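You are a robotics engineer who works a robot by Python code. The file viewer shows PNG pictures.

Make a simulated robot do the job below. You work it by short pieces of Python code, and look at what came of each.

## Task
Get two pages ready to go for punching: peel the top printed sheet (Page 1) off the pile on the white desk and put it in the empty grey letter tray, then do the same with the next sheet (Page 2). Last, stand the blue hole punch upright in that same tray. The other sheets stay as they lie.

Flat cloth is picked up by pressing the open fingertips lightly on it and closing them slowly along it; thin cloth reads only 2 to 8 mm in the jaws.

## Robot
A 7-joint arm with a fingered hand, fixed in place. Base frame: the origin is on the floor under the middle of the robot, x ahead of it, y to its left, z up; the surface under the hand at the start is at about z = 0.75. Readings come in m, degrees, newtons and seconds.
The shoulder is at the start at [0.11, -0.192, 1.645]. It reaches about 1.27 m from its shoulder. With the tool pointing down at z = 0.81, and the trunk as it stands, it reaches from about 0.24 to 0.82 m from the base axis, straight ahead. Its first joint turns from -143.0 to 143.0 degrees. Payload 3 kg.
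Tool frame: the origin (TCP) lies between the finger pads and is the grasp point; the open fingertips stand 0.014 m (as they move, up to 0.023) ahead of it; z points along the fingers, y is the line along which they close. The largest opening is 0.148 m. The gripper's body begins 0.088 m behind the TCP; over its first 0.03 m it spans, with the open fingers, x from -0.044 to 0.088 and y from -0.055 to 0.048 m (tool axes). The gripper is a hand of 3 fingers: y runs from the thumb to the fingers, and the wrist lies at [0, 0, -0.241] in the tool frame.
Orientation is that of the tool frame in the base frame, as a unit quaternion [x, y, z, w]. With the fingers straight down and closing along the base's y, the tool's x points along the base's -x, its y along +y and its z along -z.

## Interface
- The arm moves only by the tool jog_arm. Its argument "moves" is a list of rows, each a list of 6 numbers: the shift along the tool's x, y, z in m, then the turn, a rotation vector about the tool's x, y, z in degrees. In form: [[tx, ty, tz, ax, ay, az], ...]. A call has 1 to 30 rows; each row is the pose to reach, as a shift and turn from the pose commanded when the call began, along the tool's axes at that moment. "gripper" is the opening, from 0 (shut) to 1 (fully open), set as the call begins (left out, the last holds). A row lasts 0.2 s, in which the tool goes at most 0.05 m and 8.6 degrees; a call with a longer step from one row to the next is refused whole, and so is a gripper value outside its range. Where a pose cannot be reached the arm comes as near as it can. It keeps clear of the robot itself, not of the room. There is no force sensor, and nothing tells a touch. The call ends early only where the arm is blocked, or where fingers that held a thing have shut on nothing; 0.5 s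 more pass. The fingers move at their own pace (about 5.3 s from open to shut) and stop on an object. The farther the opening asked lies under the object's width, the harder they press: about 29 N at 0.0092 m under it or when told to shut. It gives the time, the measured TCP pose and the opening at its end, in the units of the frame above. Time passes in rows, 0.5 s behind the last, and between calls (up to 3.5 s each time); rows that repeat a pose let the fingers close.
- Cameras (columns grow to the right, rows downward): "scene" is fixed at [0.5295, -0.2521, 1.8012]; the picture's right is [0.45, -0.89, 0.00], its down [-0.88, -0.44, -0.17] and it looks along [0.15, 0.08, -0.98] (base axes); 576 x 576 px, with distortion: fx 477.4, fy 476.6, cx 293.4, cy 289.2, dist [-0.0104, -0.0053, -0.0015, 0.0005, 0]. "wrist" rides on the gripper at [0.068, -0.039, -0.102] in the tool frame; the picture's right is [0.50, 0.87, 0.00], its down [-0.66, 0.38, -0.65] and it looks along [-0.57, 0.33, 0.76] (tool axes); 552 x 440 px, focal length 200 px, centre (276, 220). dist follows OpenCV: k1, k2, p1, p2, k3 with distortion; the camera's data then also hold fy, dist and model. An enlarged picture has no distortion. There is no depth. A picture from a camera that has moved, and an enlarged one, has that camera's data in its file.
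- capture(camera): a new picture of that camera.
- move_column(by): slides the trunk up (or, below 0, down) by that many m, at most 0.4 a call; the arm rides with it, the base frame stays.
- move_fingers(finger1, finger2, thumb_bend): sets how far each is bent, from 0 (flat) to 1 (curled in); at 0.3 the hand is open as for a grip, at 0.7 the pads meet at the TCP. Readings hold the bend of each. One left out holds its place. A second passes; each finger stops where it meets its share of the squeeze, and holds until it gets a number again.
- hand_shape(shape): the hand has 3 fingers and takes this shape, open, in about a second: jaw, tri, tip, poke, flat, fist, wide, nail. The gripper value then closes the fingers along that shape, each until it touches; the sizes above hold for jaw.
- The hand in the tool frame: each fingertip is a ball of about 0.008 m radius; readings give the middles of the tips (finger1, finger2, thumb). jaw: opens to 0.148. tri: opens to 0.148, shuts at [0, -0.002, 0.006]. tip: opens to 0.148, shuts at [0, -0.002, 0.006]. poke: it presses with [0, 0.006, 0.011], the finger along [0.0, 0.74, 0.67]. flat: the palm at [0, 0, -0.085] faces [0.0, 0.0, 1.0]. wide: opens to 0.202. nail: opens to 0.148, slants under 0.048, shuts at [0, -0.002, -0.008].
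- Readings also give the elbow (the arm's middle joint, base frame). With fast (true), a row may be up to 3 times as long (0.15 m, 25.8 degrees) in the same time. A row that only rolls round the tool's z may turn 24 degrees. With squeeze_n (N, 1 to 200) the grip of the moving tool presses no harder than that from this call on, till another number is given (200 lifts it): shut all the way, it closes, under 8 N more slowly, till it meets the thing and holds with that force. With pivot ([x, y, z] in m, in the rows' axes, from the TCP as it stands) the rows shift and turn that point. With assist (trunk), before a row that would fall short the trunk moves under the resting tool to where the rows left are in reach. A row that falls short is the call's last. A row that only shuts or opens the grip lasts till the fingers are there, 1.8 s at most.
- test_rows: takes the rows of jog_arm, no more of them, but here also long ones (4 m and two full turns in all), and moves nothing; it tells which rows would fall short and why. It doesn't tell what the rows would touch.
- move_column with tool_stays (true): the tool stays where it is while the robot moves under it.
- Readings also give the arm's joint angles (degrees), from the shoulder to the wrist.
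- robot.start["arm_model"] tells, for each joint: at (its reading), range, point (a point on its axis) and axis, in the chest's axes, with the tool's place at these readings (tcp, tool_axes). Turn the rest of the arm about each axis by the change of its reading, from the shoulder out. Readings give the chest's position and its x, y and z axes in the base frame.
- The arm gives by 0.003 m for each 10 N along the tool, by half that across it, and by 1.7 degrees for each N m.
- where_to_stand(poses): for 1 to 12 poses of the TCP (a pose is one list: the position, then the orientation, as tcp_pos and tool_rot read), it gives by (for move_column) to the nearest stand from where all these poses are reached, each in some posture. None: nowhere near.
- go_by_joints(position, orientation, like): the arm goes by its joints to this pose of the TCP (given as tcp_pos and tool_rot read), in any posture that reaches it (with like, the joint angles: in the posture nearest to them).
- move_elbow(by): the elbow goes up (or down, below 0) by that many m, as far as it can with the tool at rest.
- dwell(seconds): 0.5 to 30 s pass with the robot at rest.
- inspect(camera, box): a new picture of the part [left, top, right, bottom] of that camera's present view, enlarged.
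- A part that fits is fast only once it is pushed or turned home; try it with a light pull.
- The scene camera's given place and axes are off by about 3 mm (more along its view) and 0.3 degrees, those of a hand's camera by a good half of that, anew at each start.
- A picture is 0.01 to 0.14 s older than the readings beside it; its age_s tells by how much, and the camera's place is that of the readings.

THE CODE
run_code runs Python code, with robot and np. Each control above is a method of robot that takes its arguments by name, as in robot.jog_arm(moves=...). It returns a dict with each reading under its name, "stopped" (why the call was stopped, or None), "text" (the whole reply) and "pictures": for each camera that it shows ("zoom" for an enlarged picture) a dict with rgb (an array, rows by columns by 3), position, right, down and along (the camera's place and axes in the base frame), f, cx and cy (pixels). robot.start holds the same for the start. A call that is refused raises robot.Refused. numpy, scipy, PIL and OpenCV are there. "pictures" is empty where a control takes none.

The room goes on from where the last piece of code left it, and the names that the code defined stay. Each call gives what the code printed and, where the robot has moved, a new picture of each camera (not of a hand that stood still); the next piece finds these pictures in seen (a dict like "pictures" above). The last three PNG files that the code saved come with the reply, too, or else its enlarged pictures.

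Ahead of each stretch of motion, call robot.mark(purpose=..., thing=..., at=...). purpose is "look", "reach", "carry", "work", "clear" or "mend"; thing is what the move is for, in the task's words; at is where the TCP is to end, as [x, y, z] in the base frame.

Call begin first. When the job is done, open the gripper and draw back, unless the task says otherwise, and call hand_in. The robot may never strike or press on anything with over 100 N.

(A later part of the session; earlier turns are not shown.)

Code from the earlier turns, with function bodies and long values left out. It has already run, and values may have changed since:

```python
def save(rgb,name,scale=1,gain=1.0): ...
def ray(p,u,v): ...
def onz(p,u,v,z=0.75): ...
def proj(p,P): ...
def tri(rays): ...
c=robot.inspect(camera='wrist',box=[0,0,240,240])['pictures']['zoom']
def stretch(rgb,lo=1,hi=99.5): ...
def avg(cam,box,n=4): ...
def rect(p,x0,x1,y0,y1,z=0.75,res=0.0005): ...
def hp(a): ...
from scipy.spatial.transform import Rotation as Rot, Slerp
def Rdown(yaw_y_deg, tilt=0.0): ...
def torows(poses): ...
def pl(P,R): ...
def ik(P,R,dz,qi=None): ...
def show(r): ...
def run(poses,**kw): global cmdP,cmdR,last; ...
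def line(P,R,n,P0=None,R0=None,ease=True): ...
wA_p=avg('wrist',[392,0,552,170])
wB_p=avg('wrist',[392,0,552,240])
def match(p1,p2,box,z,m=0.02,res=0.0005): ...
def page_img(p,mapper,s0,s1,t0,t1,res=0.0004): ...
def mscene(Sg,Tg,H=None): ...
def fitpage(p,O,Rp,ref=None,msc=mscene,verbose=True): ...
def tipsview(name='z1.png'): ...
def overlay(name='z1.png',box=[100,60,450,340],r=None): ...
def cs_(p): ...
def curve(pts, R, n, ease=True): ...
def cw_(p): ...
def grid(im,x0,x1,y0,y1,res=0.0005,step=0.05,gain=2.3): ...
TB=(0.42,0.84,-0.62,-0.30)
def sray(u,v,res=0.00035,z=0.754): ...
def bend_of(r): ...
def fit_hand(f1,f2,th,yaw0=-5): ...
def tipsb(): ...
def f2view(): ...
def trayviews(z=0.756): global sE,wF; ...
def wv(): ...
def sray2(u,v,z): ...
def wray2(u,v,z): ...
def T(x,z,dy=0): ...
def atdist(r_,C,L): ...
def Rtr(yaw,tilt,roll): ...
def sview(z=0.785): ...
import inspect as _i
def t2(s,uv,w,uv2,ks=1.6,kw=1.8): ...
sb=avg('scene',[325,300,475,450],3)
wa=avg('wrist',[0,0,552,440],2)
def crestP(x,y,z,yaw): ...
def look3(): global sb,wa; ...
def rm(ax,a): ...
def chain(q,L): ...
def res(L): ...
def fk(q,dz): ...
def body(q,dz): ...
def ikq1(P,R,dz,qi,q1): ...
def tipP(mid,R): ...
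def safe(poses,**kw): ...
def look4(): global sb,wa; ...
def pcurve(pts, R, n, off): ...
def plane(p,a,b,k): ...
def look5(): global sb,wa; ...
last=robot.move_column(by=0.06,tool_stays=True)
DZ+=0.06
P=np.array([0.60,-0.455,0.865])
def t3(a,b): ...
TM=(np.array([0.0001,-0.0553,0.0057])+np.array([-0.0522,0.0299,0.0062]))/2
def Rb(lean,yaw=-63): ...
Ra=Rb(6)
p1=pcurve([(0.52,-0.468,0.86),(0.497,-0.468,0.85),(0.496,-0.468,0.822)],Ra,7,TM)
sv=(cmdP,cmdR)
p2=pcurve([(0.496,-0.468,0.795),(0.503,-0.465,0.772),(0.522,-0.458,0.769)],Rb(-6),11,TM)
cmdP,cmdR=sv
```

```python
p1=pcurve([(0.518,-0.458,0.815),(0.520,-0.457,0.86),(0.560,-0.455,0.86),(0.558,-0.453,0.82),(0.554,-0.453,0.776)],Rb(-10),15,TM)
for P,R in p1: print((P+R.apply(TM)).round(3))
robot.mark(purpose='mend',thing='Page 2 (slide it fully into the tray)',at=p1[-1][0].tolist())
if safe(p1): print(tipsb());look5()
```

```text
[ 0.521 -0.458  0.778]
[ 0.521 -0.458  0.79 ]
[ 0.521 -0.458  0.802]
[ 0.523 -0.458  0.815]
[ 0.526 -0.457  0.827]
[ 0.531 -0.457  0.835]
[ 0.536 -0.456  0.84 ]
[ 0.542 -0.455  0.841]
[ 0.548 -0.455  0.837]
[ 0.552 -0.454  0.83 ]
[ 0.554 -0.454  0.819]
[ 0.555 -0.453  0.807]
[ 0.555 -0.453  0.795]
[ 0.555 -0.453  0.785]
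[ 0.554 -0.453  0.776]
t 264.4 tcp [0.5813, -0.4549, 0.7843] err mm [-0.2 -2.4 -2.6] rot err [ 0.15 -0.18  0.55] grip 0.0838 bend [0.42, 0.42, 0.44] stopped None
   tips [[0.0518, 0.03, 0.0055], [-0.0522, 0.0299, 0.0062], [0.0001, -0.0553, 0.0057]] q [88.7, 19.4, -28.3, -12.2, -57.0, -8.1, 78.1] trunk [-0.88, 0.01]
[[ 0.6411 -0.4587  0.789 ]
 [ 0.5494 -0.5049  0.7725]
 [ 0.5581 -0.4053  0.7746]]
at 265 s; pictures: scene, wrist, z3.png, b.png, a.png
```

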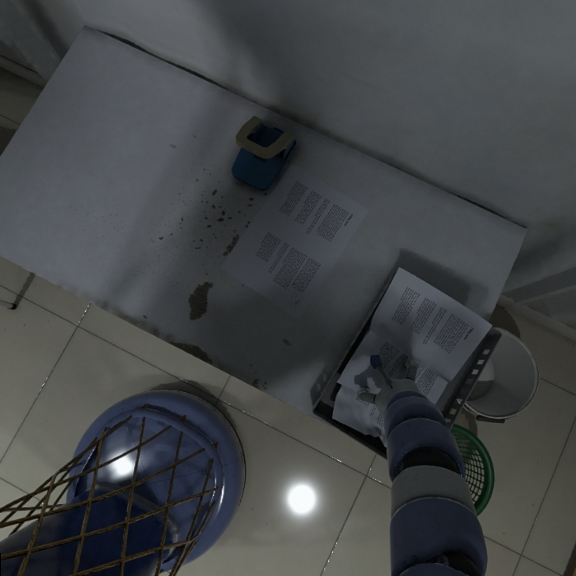

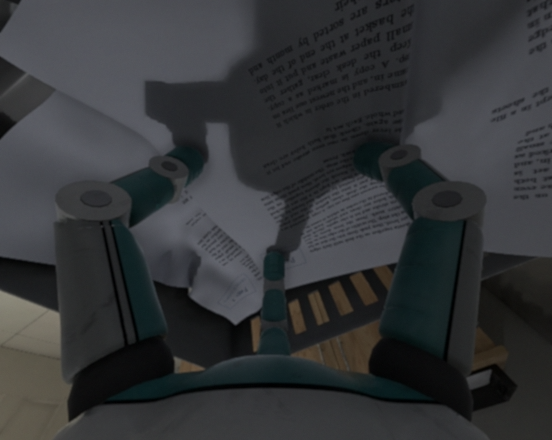

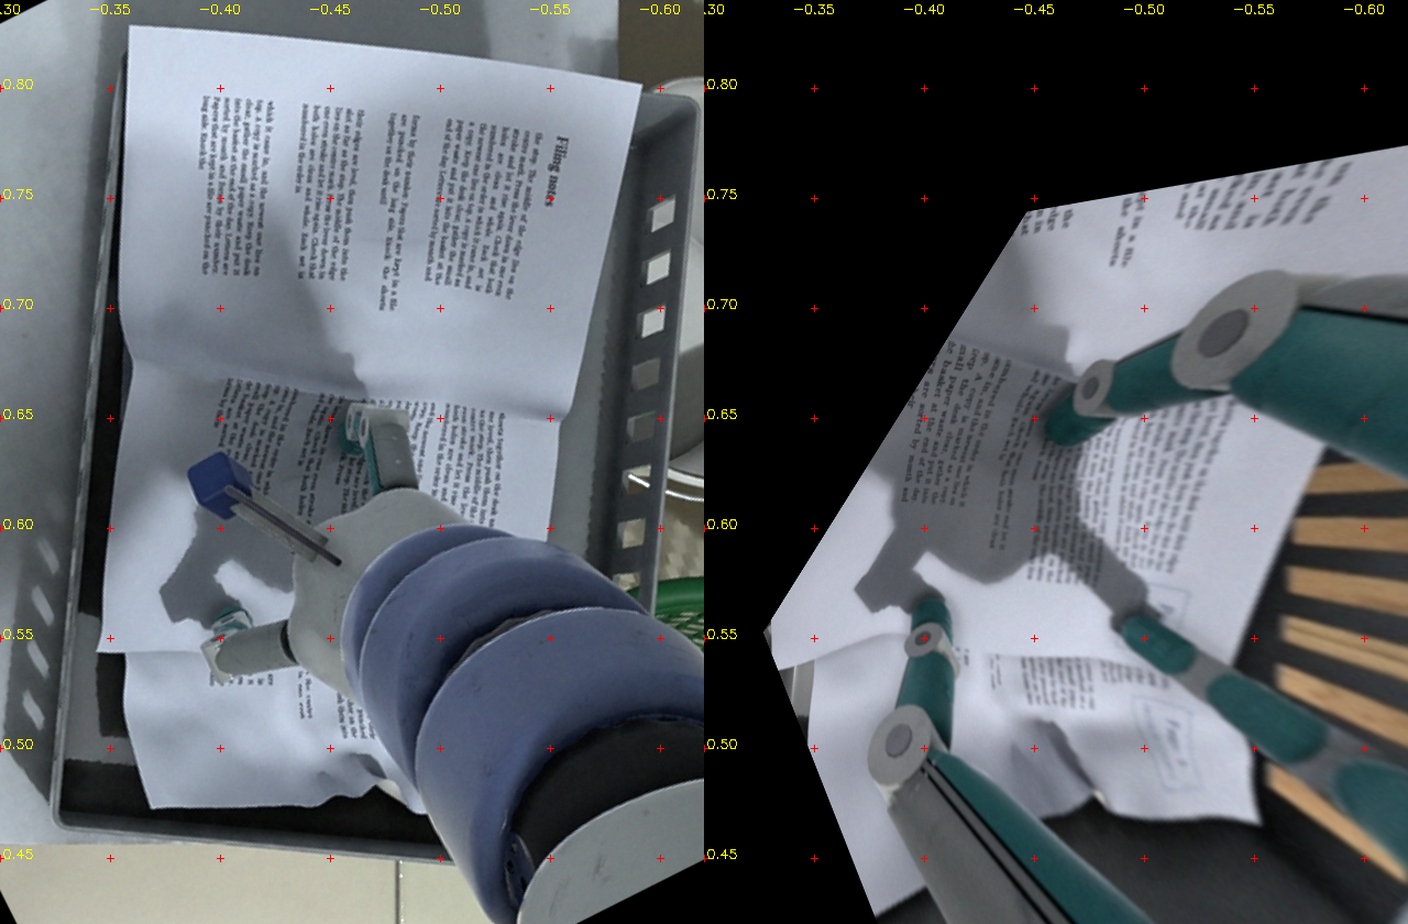

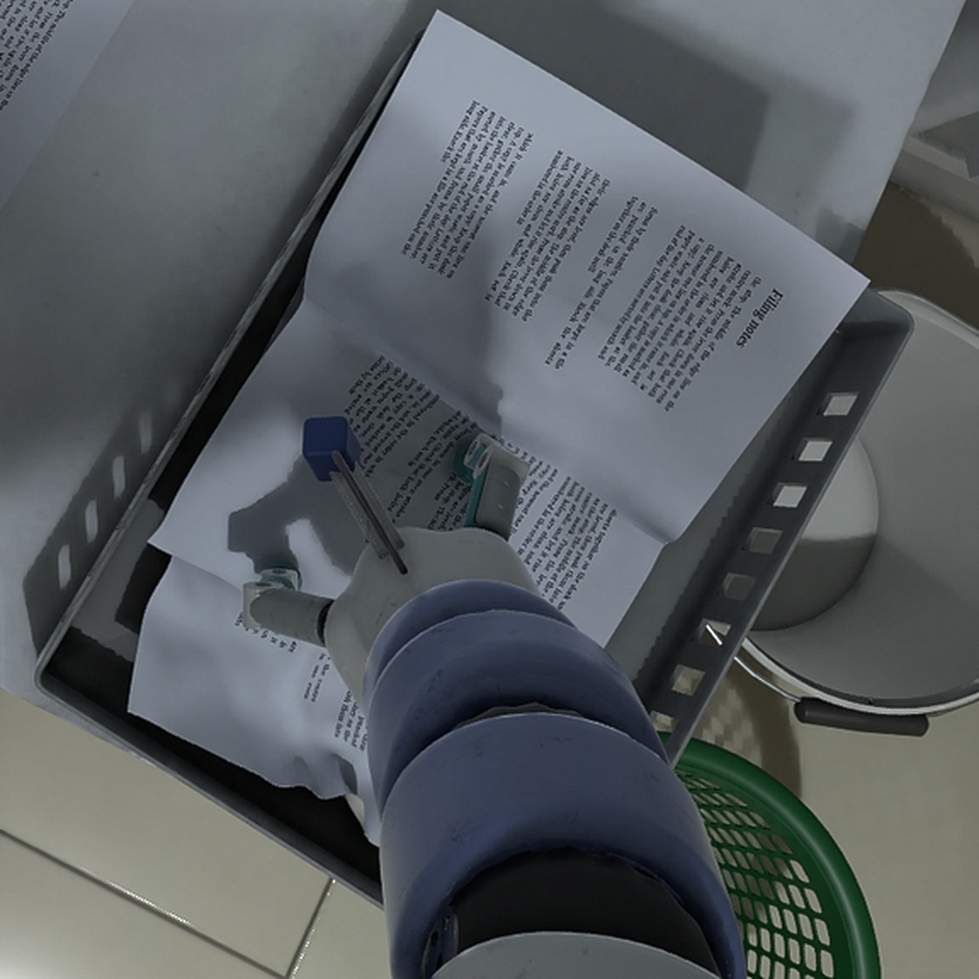

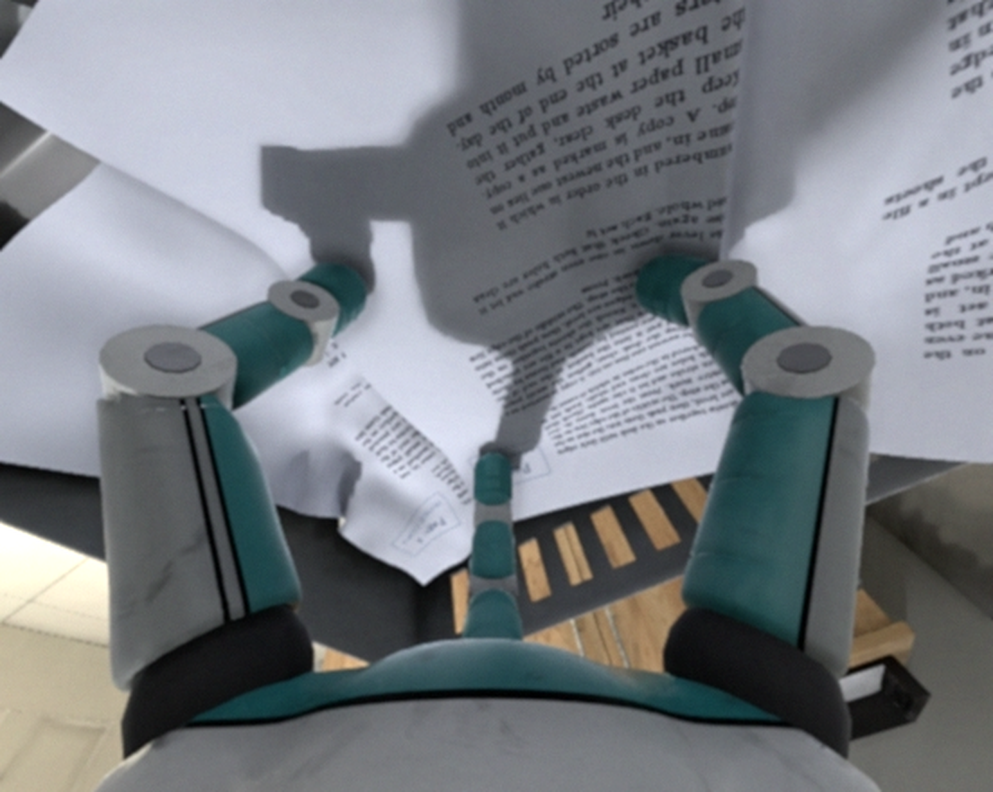

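```python
p1=pcurve([(0.519,-0.456,0.7765)],Rb(-10,-64.5),10,TM)
robot.mark(purpose='mend',thing='Page 2 (slide it fully into the tray)',at=p1[-1][0].tolist())
if safe(p1): print(tipsb());look5()
```

```text
t 267.1 tcp [0.5458, -0.4589, 0.786] err mm [-0.7 -2.7 -1.4] rot err [-0.3  -0.19  0.19] grip 0.0838 bend [0.42, 0.42, 0.44] stopped None
   tips [[0.0518, 0.03, 0.0055], [-0.0522, 0.0299, 0.0062], [0.0001, -0.0553, 0.0057]] q [95.3, 19.7, -30.3, -13.9, -66.5, -7.5, 87.5] trunk [-0.88, 0.01]
[[ 0.6055 -0.4639  0.7909]
 [ 0.5129 -0.5083  0.7742]
 [ 0.5236 -0.4089  0.776 ]]
at 267 s; pictures: scene, wrist, z3.png, b.png, a.png
```

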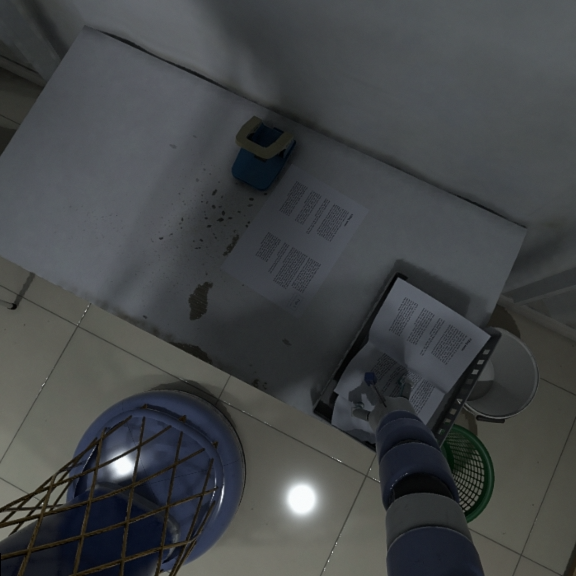

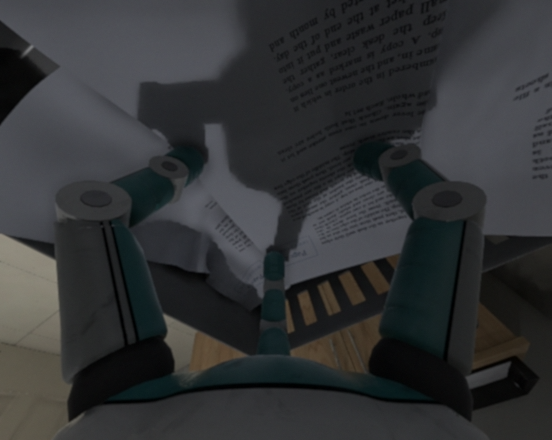

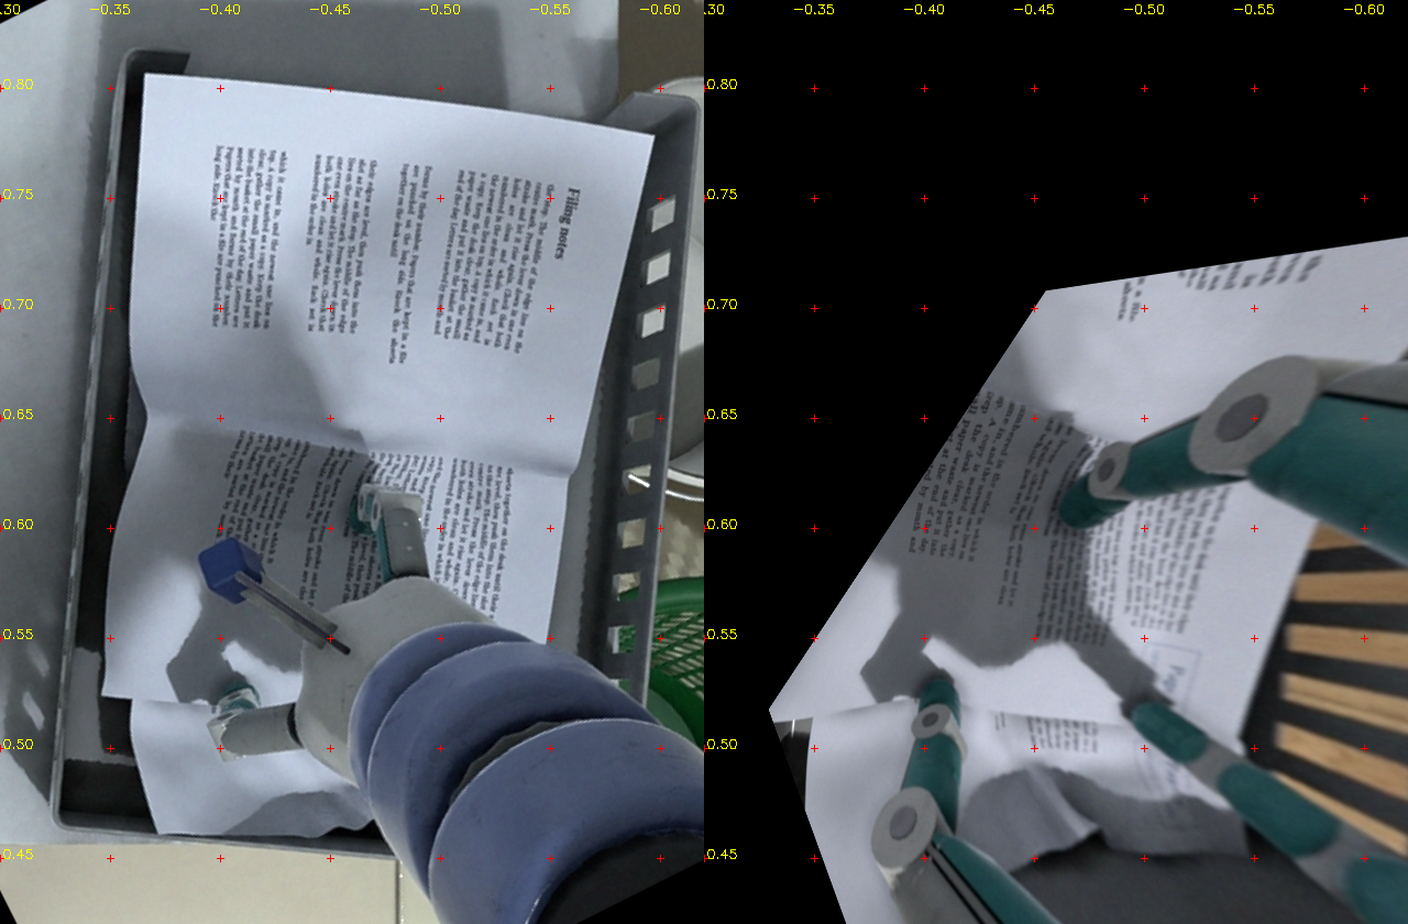

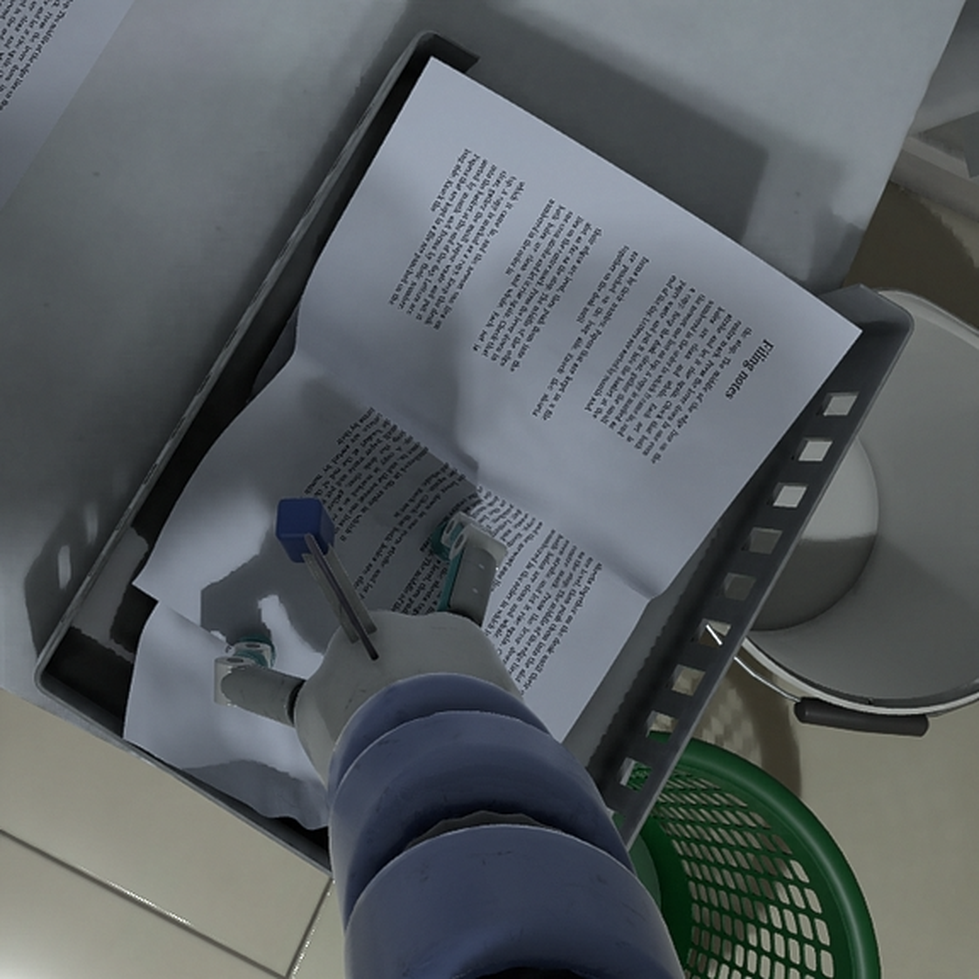

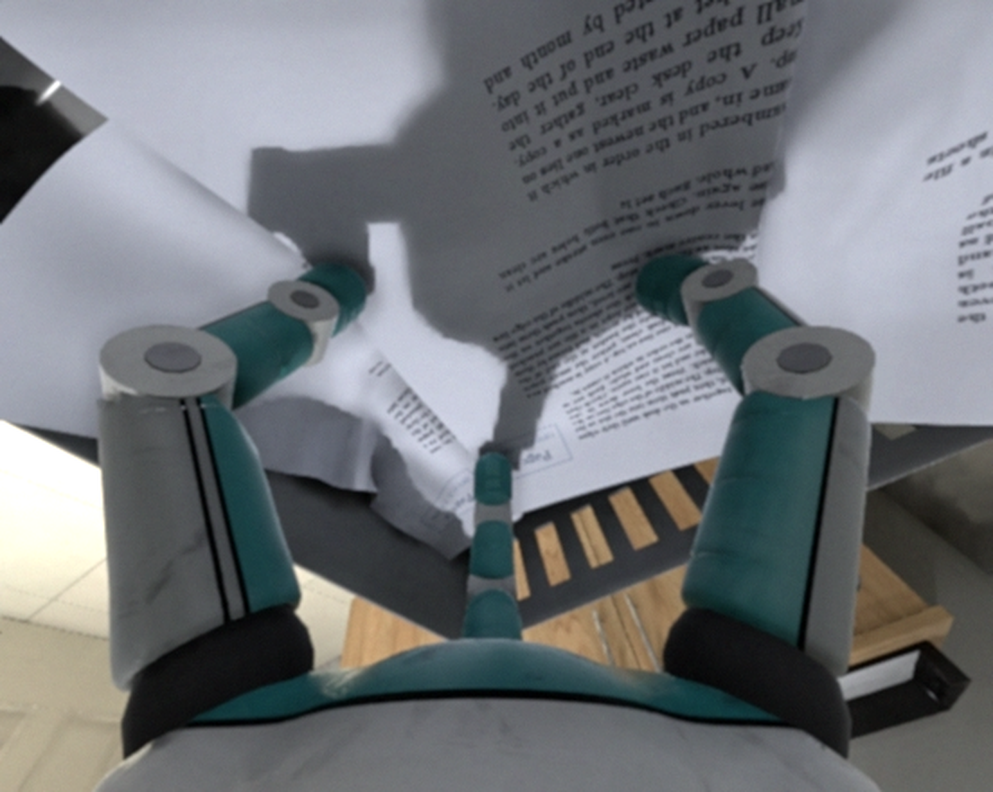

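```python
sp=avg('scene',[215,105,311,201],10);save(sp['rgb'],'a.png',1.8,2.2)
for n_ in ['wA_p','wB_p','c','z2']:
    v=globals().get(n_);print(n_,type(v),(v['position'],v['rgb'].shape,v['f']) if isinstance(v,dict) else None)
save(wA_p['rgb'],'b.png',1.8,2.8);save(wB_p['rgb'],'c.png',1.8,2.8)
```

```text
wA_p <class 'dict'> (array([ 0.7214, -0.0497,  1.0032]), (440, 552, 3), 518.9)
wB_p <class 'dict'> (array([ 0.7217, -0.0494,  0.9039]), (440, 552, 3), 367.5)
c <class 'dict'> (array([0.6577, 0.1304, 1.0833]), (440, 552, 3), 367.5)
z2 <class 'dict'> (array([ 0.5295, -0.2521,  1.8012]), (576, 576, 3), 2741.6)
at 267 s; pictures: a.png, b.png, c.png
```

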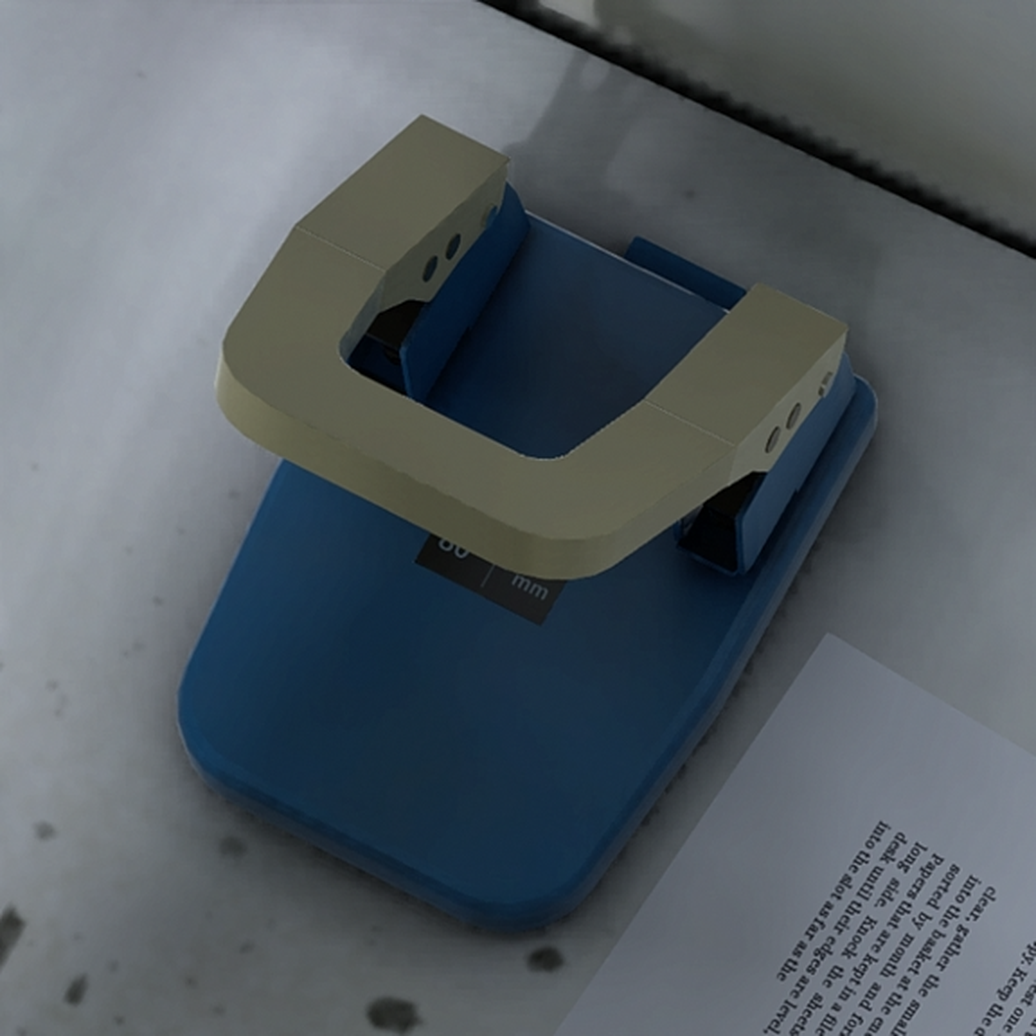

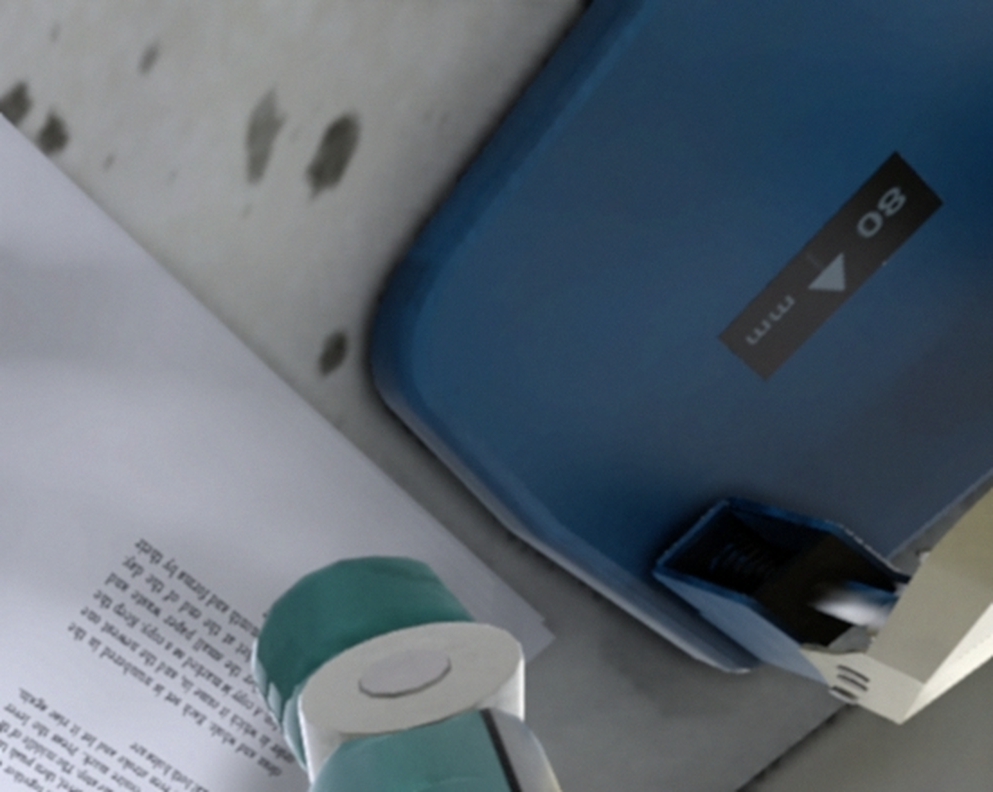

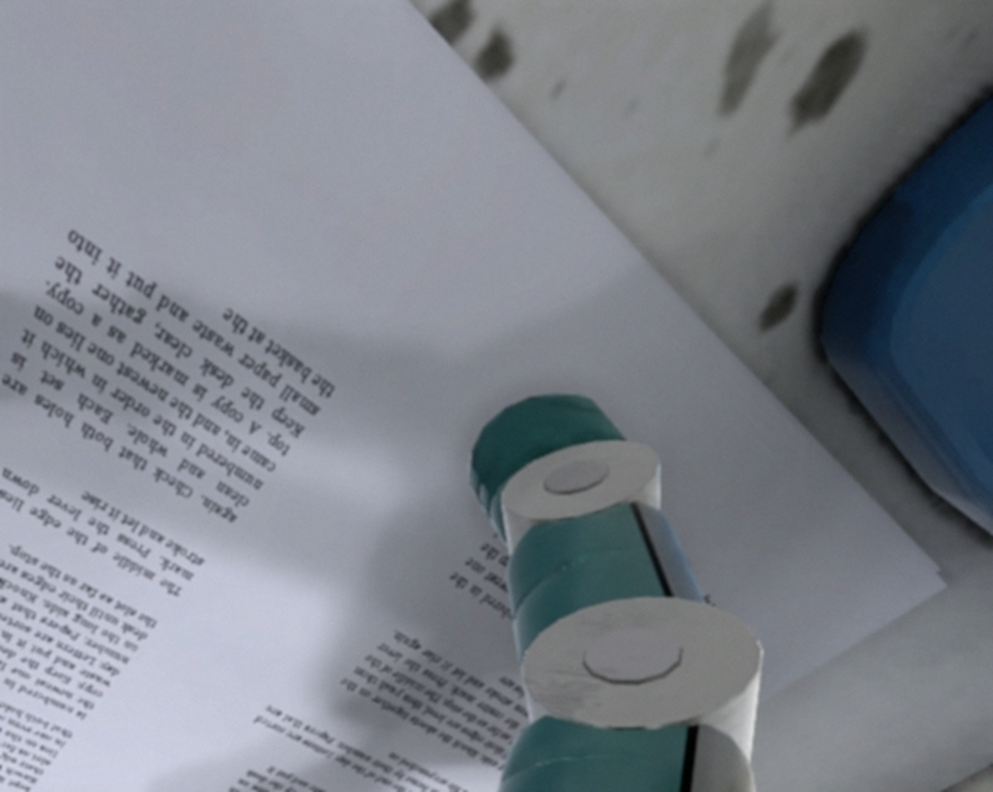

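```python
save(c['rgb'],'a.png',2.0,2.8)
save(robot.start['pictures']['wrist']['rgb'],'b.png',2.0,2.8)
for k,v in list(globals().items()):
    if isinstance(v,dict) and 'rgb' in v and v['position'][2]<1.5:
        uv=proj(v,[0.94,0.035,0.80]);q=np.array([0.94,0.035,0.8])-v['position']
        if q@v['along']>0 and -50<uv[0]<600 and -50<uv[1]<490: print(k,v['position'],uv.round(),v['f'])
```

```text
c [0.6577 0.1304 1.0833] [266. 366.] 367.5
wz [0.6577 0.1304 1.0833] [233. 337.] 339.3
w1 [ 0.7214 -0.0497  1.0032] [567.  66.] 200.5
wA_p [ 0.7214 -0.0497  1.0032] [591. 171.] 518.9
at 267 s; pictures: a.png, b.png
```

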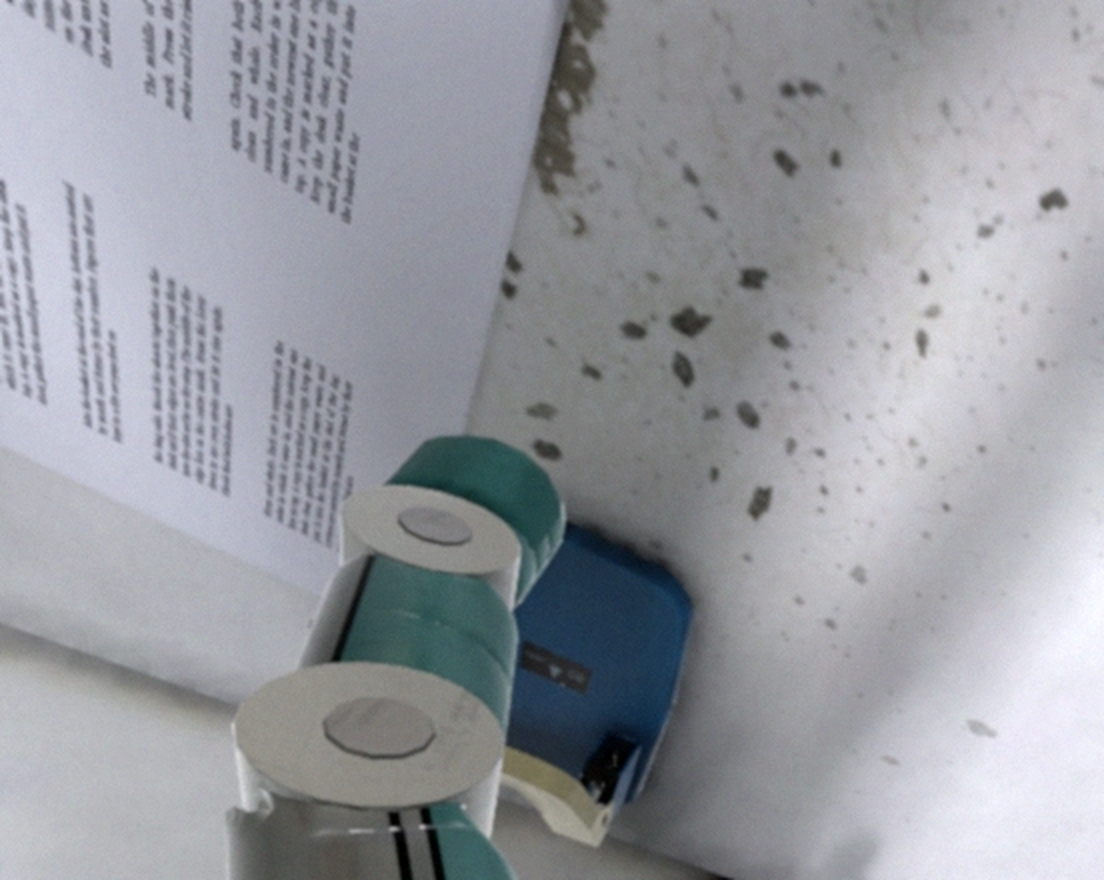

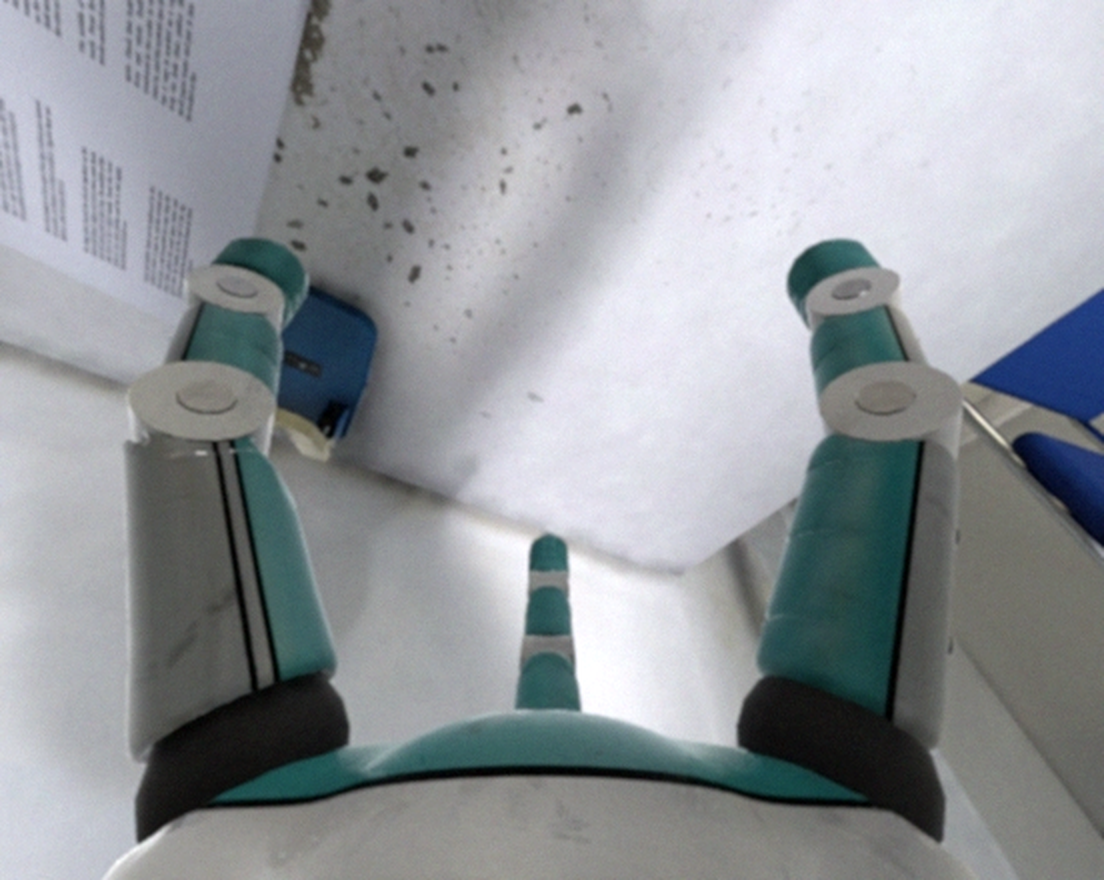

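```python
def tA(a,b): return t2(sp,a,wA_p,b,1.8,1.8)
def tC(a,b): return t2(sp,a,c,b,1.8,2.0)
print('label NR',tA((542,626),(718,338)))
print('label NL',tA((414,562),(896,151)),tC((414,562),(592,668)))
print('tower R near outer bottom',tA((745,574),(655,574)))
print('tower R near inner bottom',tA((678,545),(727,499)))
print('tower R near outer top',tA((738,515),(752,604)))
print('lever cheek low',tA((768,472),(803,647)))
print('rivet1',tA((772,439),(853,676)))
print('rivet2',tA((793,416),(850,686)))
print('pivot',tA((825,384),(842,696)))
print('lever R far top',tA((849,329),(902,723)))
print('lever R bend',tA((735,445),(902,723)))
print('lever L far top',tC((422,114),(598,846)))
print('lever L bend',tC((297,226),(598,846)))
PBx=(0.82,1.08,-0.07,0.15)
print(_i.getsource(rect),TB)
```

```text
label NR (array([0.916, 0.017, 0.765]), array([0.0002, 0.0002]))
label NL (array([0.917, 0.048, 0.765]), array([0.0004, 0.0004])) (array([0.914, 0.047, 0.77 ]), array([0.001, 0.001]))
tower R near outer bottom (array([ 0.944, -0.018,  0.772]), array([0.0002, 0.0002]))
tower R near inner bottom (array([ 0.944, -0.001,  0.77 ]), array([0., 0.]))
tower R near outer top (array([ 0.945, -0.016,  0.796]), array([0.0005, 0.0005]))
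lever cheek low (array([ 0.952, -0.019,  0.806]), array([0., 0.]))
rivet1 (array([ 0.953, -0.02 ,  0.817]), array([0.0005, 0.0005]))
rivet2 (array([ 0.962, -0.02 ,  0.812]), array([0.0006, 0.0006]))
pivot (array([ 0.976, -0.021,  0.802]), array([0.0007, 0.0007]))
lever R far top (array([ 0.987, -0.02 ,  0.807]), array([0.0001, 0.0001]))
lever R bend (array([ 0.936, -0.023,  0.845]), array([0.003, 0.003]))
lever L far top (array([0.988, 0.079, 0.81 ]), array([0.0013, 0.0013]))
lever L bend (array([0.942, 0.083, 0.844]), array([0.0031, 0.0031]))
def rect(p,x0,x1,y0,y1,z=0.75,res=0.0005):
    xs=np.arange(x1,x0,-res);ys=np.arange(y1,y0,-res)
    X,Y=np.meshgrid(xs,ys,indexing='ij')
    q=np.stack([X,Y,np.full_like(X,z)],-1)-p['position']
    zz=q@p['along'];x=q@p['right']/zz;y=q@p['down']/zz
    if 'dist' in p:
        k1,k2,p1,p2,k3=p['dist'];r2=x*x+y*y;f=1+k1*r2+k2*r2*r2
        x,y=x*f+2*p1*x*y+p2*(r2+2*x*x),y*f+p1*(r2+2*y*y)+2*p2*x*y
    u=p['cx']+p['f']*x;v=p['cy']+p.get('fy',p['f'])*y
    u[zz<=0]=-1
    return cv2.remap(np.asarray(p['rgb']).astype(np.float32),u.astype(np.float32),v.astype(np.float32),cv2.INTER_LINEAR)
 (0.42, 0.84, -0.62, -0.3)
at 267 s; pictures: none, as the robot has not moved
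```

```python
S=cs_(sp)
def ony(uv,y):
    o,d=ray(S,uv[0]/1.8,uv[1]/1.8);return (o+d*(y-o[1])/d[1]).round(3)
for n_,uv,y in [('R bend',(735,445),-0.020),('L bend',(297,226),0.082),('L outer front',(226,338),0.083),('R outer front',(625,527),-0.018),('R outer front low',(612,565),-0.018),('R bend low',(727,485),-0.02)]: print(n_,ony(uv,y))
for z in (0.85,0.86,0.87,0.88): print(z,[onz(S,u/1.8,v/1.8,z).round(3)[:2] for u,v in [(262,410),(520,535),(352,370),(520,456)]])
print('base',[onz(S,u/1.8,v/1.8,0.765).round(3)[:2] for u,v in [(180,700),(210,770),(490,905),(560,885),(700,690),(872,410),(855,378),(528,212),(280,462)]])
print('base low',[onz(S,u/1.8,v/1.8,0.752).round(3)[:2] for u,v in [(225,800),(490,930),(580,895),(730,690),(878,425)]])
print('guide',[onz(S,u/1.8,v/1.8,0.765).round(3)[:2] for u,v in [(638,238),(745,290)]])
```

```text
R bend [ 0.937 -0.02   0.844]
L bend [0.943 0.082 0.837]
L outer front [0.914 0.083 0.839]
R outer front [ 0.897 -0.018  0.881]
R outer front low [ 0.891 -0.018  0.876]
R bend low [ 0.933 -0.02   0.834]
0.85 [array([0.899, 0.065]), array([0.899, 0.008]), array([0.915, 0.054]), array([0.914, 0.015])]
0.86 [array([0.895, 0.062]), array([0.895, 0.005]), array([0.911, 0.05 ]), array([0.909, 0.013])]
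0.87 [array([0.891, 0.059]), array([0.891, 0.002]), array([0.907, 0.047]), array([0.905, 0.01 ])]
0.88 [array([0.887, 0.055]), array([ 0.887, -0.   ]), array([0.902, 0.044]), array([0.901, 0.007])]
base [array([0.867, 0.079]), array([0.856, 0.066]), array([ 0.856, -0.001]), array([ 0.866, -0.013]), array([ 0.919, -0.019]), array([ 0.992, -0.023]), array([ 0.997, -0.017]), array([1.   , 0.064]), array([0.925, 0.085])]
base low [array([0.855, 0.064]), array([ 0.855, -0.001]), array([ 0.871, -0.014]), array([ 0.927, -0.022]), array([ 0.996, -0.023])]
guide [array([1.005, 0.04 ]), array([1.005, 0.014])]
at 267 s; pictures: none, as the robot has not moved
```

```python
FG=np.array([0,0.034,0.006])
G=np.array([0.939,0.031,0.834]);Gt=np.array([0.63,-0.464,0.842])
qn=np.array(last['joint angles']);print(DZ)
for tilt in (-20,-30,-40,-50):
    for dz in (0.1,0,-0.1,-0.2,-0.3):
        R=Rdown(-1.5,tilt);q,e=ik(G-R.apply(FG),R,dz,np.array([-10,22,0,-2,0,-10,10.]))
        R2=Rdown(-5,tilt);q2,e2=ik(Gt-R2.apply(FG),R2,dz,qn);q3,e3=ik(Gt-R2.apply(FG),R2,dz,np.array([50,3,-25,24,-50,-30,-45.]))
        print(tilt,dz,q.round(0),round(e,1),'|',q2.round(0),round(e2,1),'|',q3.round(0),round(e3,1))
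```

```text
0.11699999999999999
-20 0.1 [-18.  19.  -0.  -1. -11. -10.  27.] 32.9 | [  92.   25.  -36.  -17. -106.   -3.   86.] 0.0 | [ 55.   1. -17.  22. -18. -26. -51.] 0.0
-20 0 [ -3.  20.  -9.   3. -20. -18.  29.] 0.0 | [ 81.  31. -36. -17.  46.  -6. -49.] 48.0 | [ 50.   0. -22.  27. -29. -31. -56.] 0.0
-20 -0.1 [  7.  17. -18.  10. -29. -26.  21.] 0.0 | [ 75.  37. -36. -17.  56. -13. -49.] 79.1 | [ 42.   2. -27.  31. -43. -35. -61.] 0.0
-20 -0.2 [  7.  17. -21.  14. -33. -31.  16.] 0.0 | [ 82.  37. -36. -12.  45. -22. -37.] 112.6 | [ 35.   5. -31.  34. -60. -39. -67.] 0.0
-20 -0.3 [  8.  18. -23.  16. -36. -35.  14.] 0.0 | [ 86.  37. -36.  -6.  38. -30. -23.] 131.8 | [ 31.  10. -36.  35. -82. -39. -75.] 3.6
-30 0.1 [-19.  18.  -0.  -1. -25.  -7.  40.] 22.9 | [ 106.   21.  -36.  -17. -148.   -5.  111.] 1.8 | [ 17.  -0.  15.  22.  37. -19. -16.] 0.0
-30 0 [ -2.  15. -11.   8. -30. -17.  29.] 0.0 | [ 93.  29. -36. -17. -92.   5.  75.] 58.3 | [ 51.  -1. -18.  28. -12. -29. -57.] 0.0
-30 -0.1 [  0.  13. -15.  14. -33. -24.  19.] 0.0 | [  84.   35.  -36.  -17. -106.   13.  103.] 94.2 | [ 44.  -0. -24.  32. -26. -34. -61.] 0.0
-30 -0.2 [  1.  14. -19.  17. -37. -28.  13.] 0.0 | [ 88.  37. -36. -17. -97.  19.  93.] 124.4 | [ 35.   3. -29.  36. -45. -38. -67.] 0.0
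-30 -0.3 [  1.  15. -22.  19. -42. -32.   9.] 0.0 | [  91.   37.  -36.   -8. -131.   28.  140.] 149.9 | [ 31.   9. -36.  37. -74. -39. -78.] 7.5
-40 0.1 [-19.  18.  -0.  -1. -55.  -5.  70.] 19.9 | [ 140.   12.  -33.  -17. -144.   -5.   59.] 0.0 | [ 24.  -1.  11.  21.  40. -15. -30.] 0.0
-40 0 [-45.  13.  14.   8.  -0. -13.  35.] 0.0 | [116.  22. -36. -17. -59.   7.  11.] 53.9 | [ 26.  -2.  17.  27.  42. -19. -14.] 0.0
-40 -0.1 [ 28.  26. -32.  -9. -71. -11.  91.] 0.0 | [101.  30. -36. -17. -83.  14.  58.] 98.5 | [ 33.  -2.  20.  31.  48. -24.  -5.] 0.0
-40 -0.2 [ -4.  11. -17.  19. -38. -25.  12.] 0.0 | [ 91.  37. -36. -17. -92.  20.  83.] 128.9 | [ 42.   1.  23.  35.  57. -28.   3.] 0.0
-40 -0.3 [ -4.  13. -20.  22. -43. -28.   7.] 0.0 | [ 97.  37. -36. -17. -83.  25.  70.] 159.1 | [ 35.   8. -36.  37. -63. -39. -78.] 27.7
-50 0.1 [ -20.   17.   -1.   -1. -102.   -5.  117.] 25.3 | [116.  17. -28. -17. -30.   9. -40.] 0.0 | [ 27.  -1.   9.  20.  56. -11. -50.] 0.0
-50 0 [-34.  12.   6.   9. -26. -11.  49.] 0.0 | [141.  15. -36. -17. -71.   4.  -6.] 33.0 | [ 28.  -3.  14.  25.  47. -14. -26.] 0.0
-50 -0.1 [ 34.  23. -33.  -9. -99. -13. 107.] 0.0 | [141.  17. -36. -17. -89.  11.  13.] 83.6 | [ 35.  -3.  18.  30.  47. -19. -13.] 0.0
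-50 -0.2 [ -8.  10. -14.  20. -38. -20.  15.] 0.0 | [109.  30. -36. -17. -78.  21.  42.] 125.9 | [ 44.  -2.  20.  34.  53. -23.  -4.] 0.0
-50 -0.3 [ -8.  11. -17.  23. -42. -24.   7.] 0.0 | [ 98.  37. -36. -17. -80.  26.  64.] 154.6 | [ 43.   4. -36.  37. -39. -39. -79.] 40.7
at 267 s; pictures: none, as the robot has not moved
```

```python
RG_=Rdown(-1.5,-20);PG=G-RG_.apply(FG);print(PG)
PRE=PG-RG_.apply([0,0,0.09]);print(PRE)
pa=curve([cmdP+[0.004,0,0.02],cmdP+[0.02,0.005,0.05]],Rb(-4,-60),5)
sv=(cmdP,cmdR);cmdP,cmdR=pa[-1]
pb=curve([cmdP+[0.04,0.015,0.05],[0.70,-0.38,0.94]],Rdown(-35,-3),8,ease=False)
cmdP,cmdR=sv
print(robot.test_rows(moves=torows(pa+pb))['text'])
q=qn
for P,R in pa+pb: q,e=ik(P,R,DZ,q)
print(q.round(0),e)
qa,e=ik(PRE+[0,0,0.17],RG_,DZ,np.array([7,17,-18,10,-29,-26,21.]));print(qa.round(1),e)
for t in np.linspace(0,1,9):
    p,r=fk(q+(qa-q)*t,DZ);print(p.round(3),r.apply([0,0,1]).round(2))
```

```text
[0.905  0.0319 0.828 ]
[0.8742 0.0327 0.9126]
every row is in reach
fingertips at the last pose, as now bent (base frame): [[0.755, -0.357, 0.934], [0.695, -0.442, 0.934], [0.656, -0.35, 0.93]]
[ 63.  29. -33. -13.  -7. -11.  44.] 0.0019358137902445313
[  5.   14.1 -19.6  15.1 -34.9 -29.3  15. ] 0.00017881967301614722
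[ 0.7  -0.38  0.94] [ 0.04 -0.03 -1.  ]
[ 0.786 -0.288  0.963] [ 0.12  0.02 -0.99]
[ 0.849 -0.203  0.991] [ 0.19  0.05 -0.98]
[ 0.892 -0.13   1.018] [ 0.25  0.08 -0.97]
[ 0.917 -0.071  1.041] [ 0.29  0.09 -0.95]
[ 0.926 -0.026  1.06 ] [ 0.32  0.08 -0.94]
[0.921 0.006 1.072] [ 0.33  0.06 -0.94]
[0.903 0.025 1.079] [ 0.34  0.03 -0.94]
[0.874 0.033 1.083] [ 0.34 -0.01 -0.94]
at 267 s; pictures: scene, wrist
```

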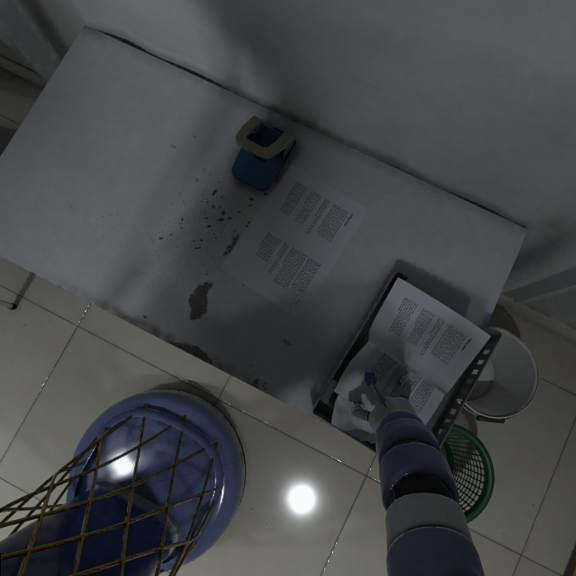

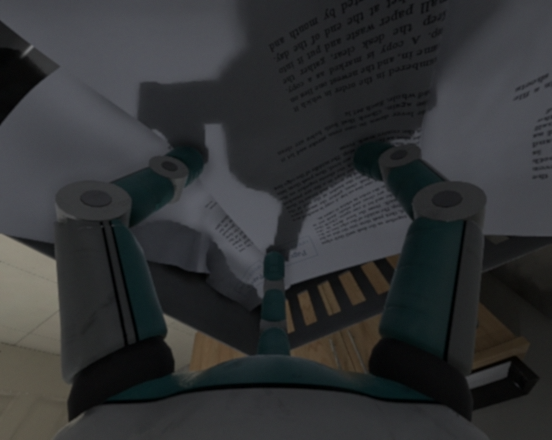

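```python
robot.mark(purpose='clear',thing='Page 2',at=[0.70,-0.38,0.94])
run(pa)
run(pb,gripper=0.78,squeeze_n=40)
look5()
```

```text
t 268.9 tcp [0.5668, -0.4534, 0.8382] err mm [ 0.3 -2.2  0.8] rot err [-0.1  -0.11  0.31] grip 0.0838 bend [0.42, 0.42, 0.44] stopped None
   tips [[0.0518, 0.03, 0.0055], [-0.0522, 0.0299, 0.0062], [0.0001, -0.0553, 0.0057]] q [90.2, 22.6, -34.0, -13.7, -42.2, -9.7, 73.5] trunk [-0.88, 0.01]
t 271.3 tcp [0.6991, -0.3814, 0.9382] err mm [-0.9 -1.4 -1.8] rot err [-0.08 -0.06  0.43] grip 0.1558 bend [0.26, 0.26, 0.23] stopped None
   tips [[0.0749, 0.043, 0.0026], [-0.0747, 0.0428, 0.0029], [-0.0002, -0.0869, 0.0037]] q [65.0, 28.8, -33.6, -12.8, -9.5, -11.7, 45.3] trunk [-0.88, 0.01]
at 271 s; pictures: scene, wrist, z3.png, b.png, a.png
```

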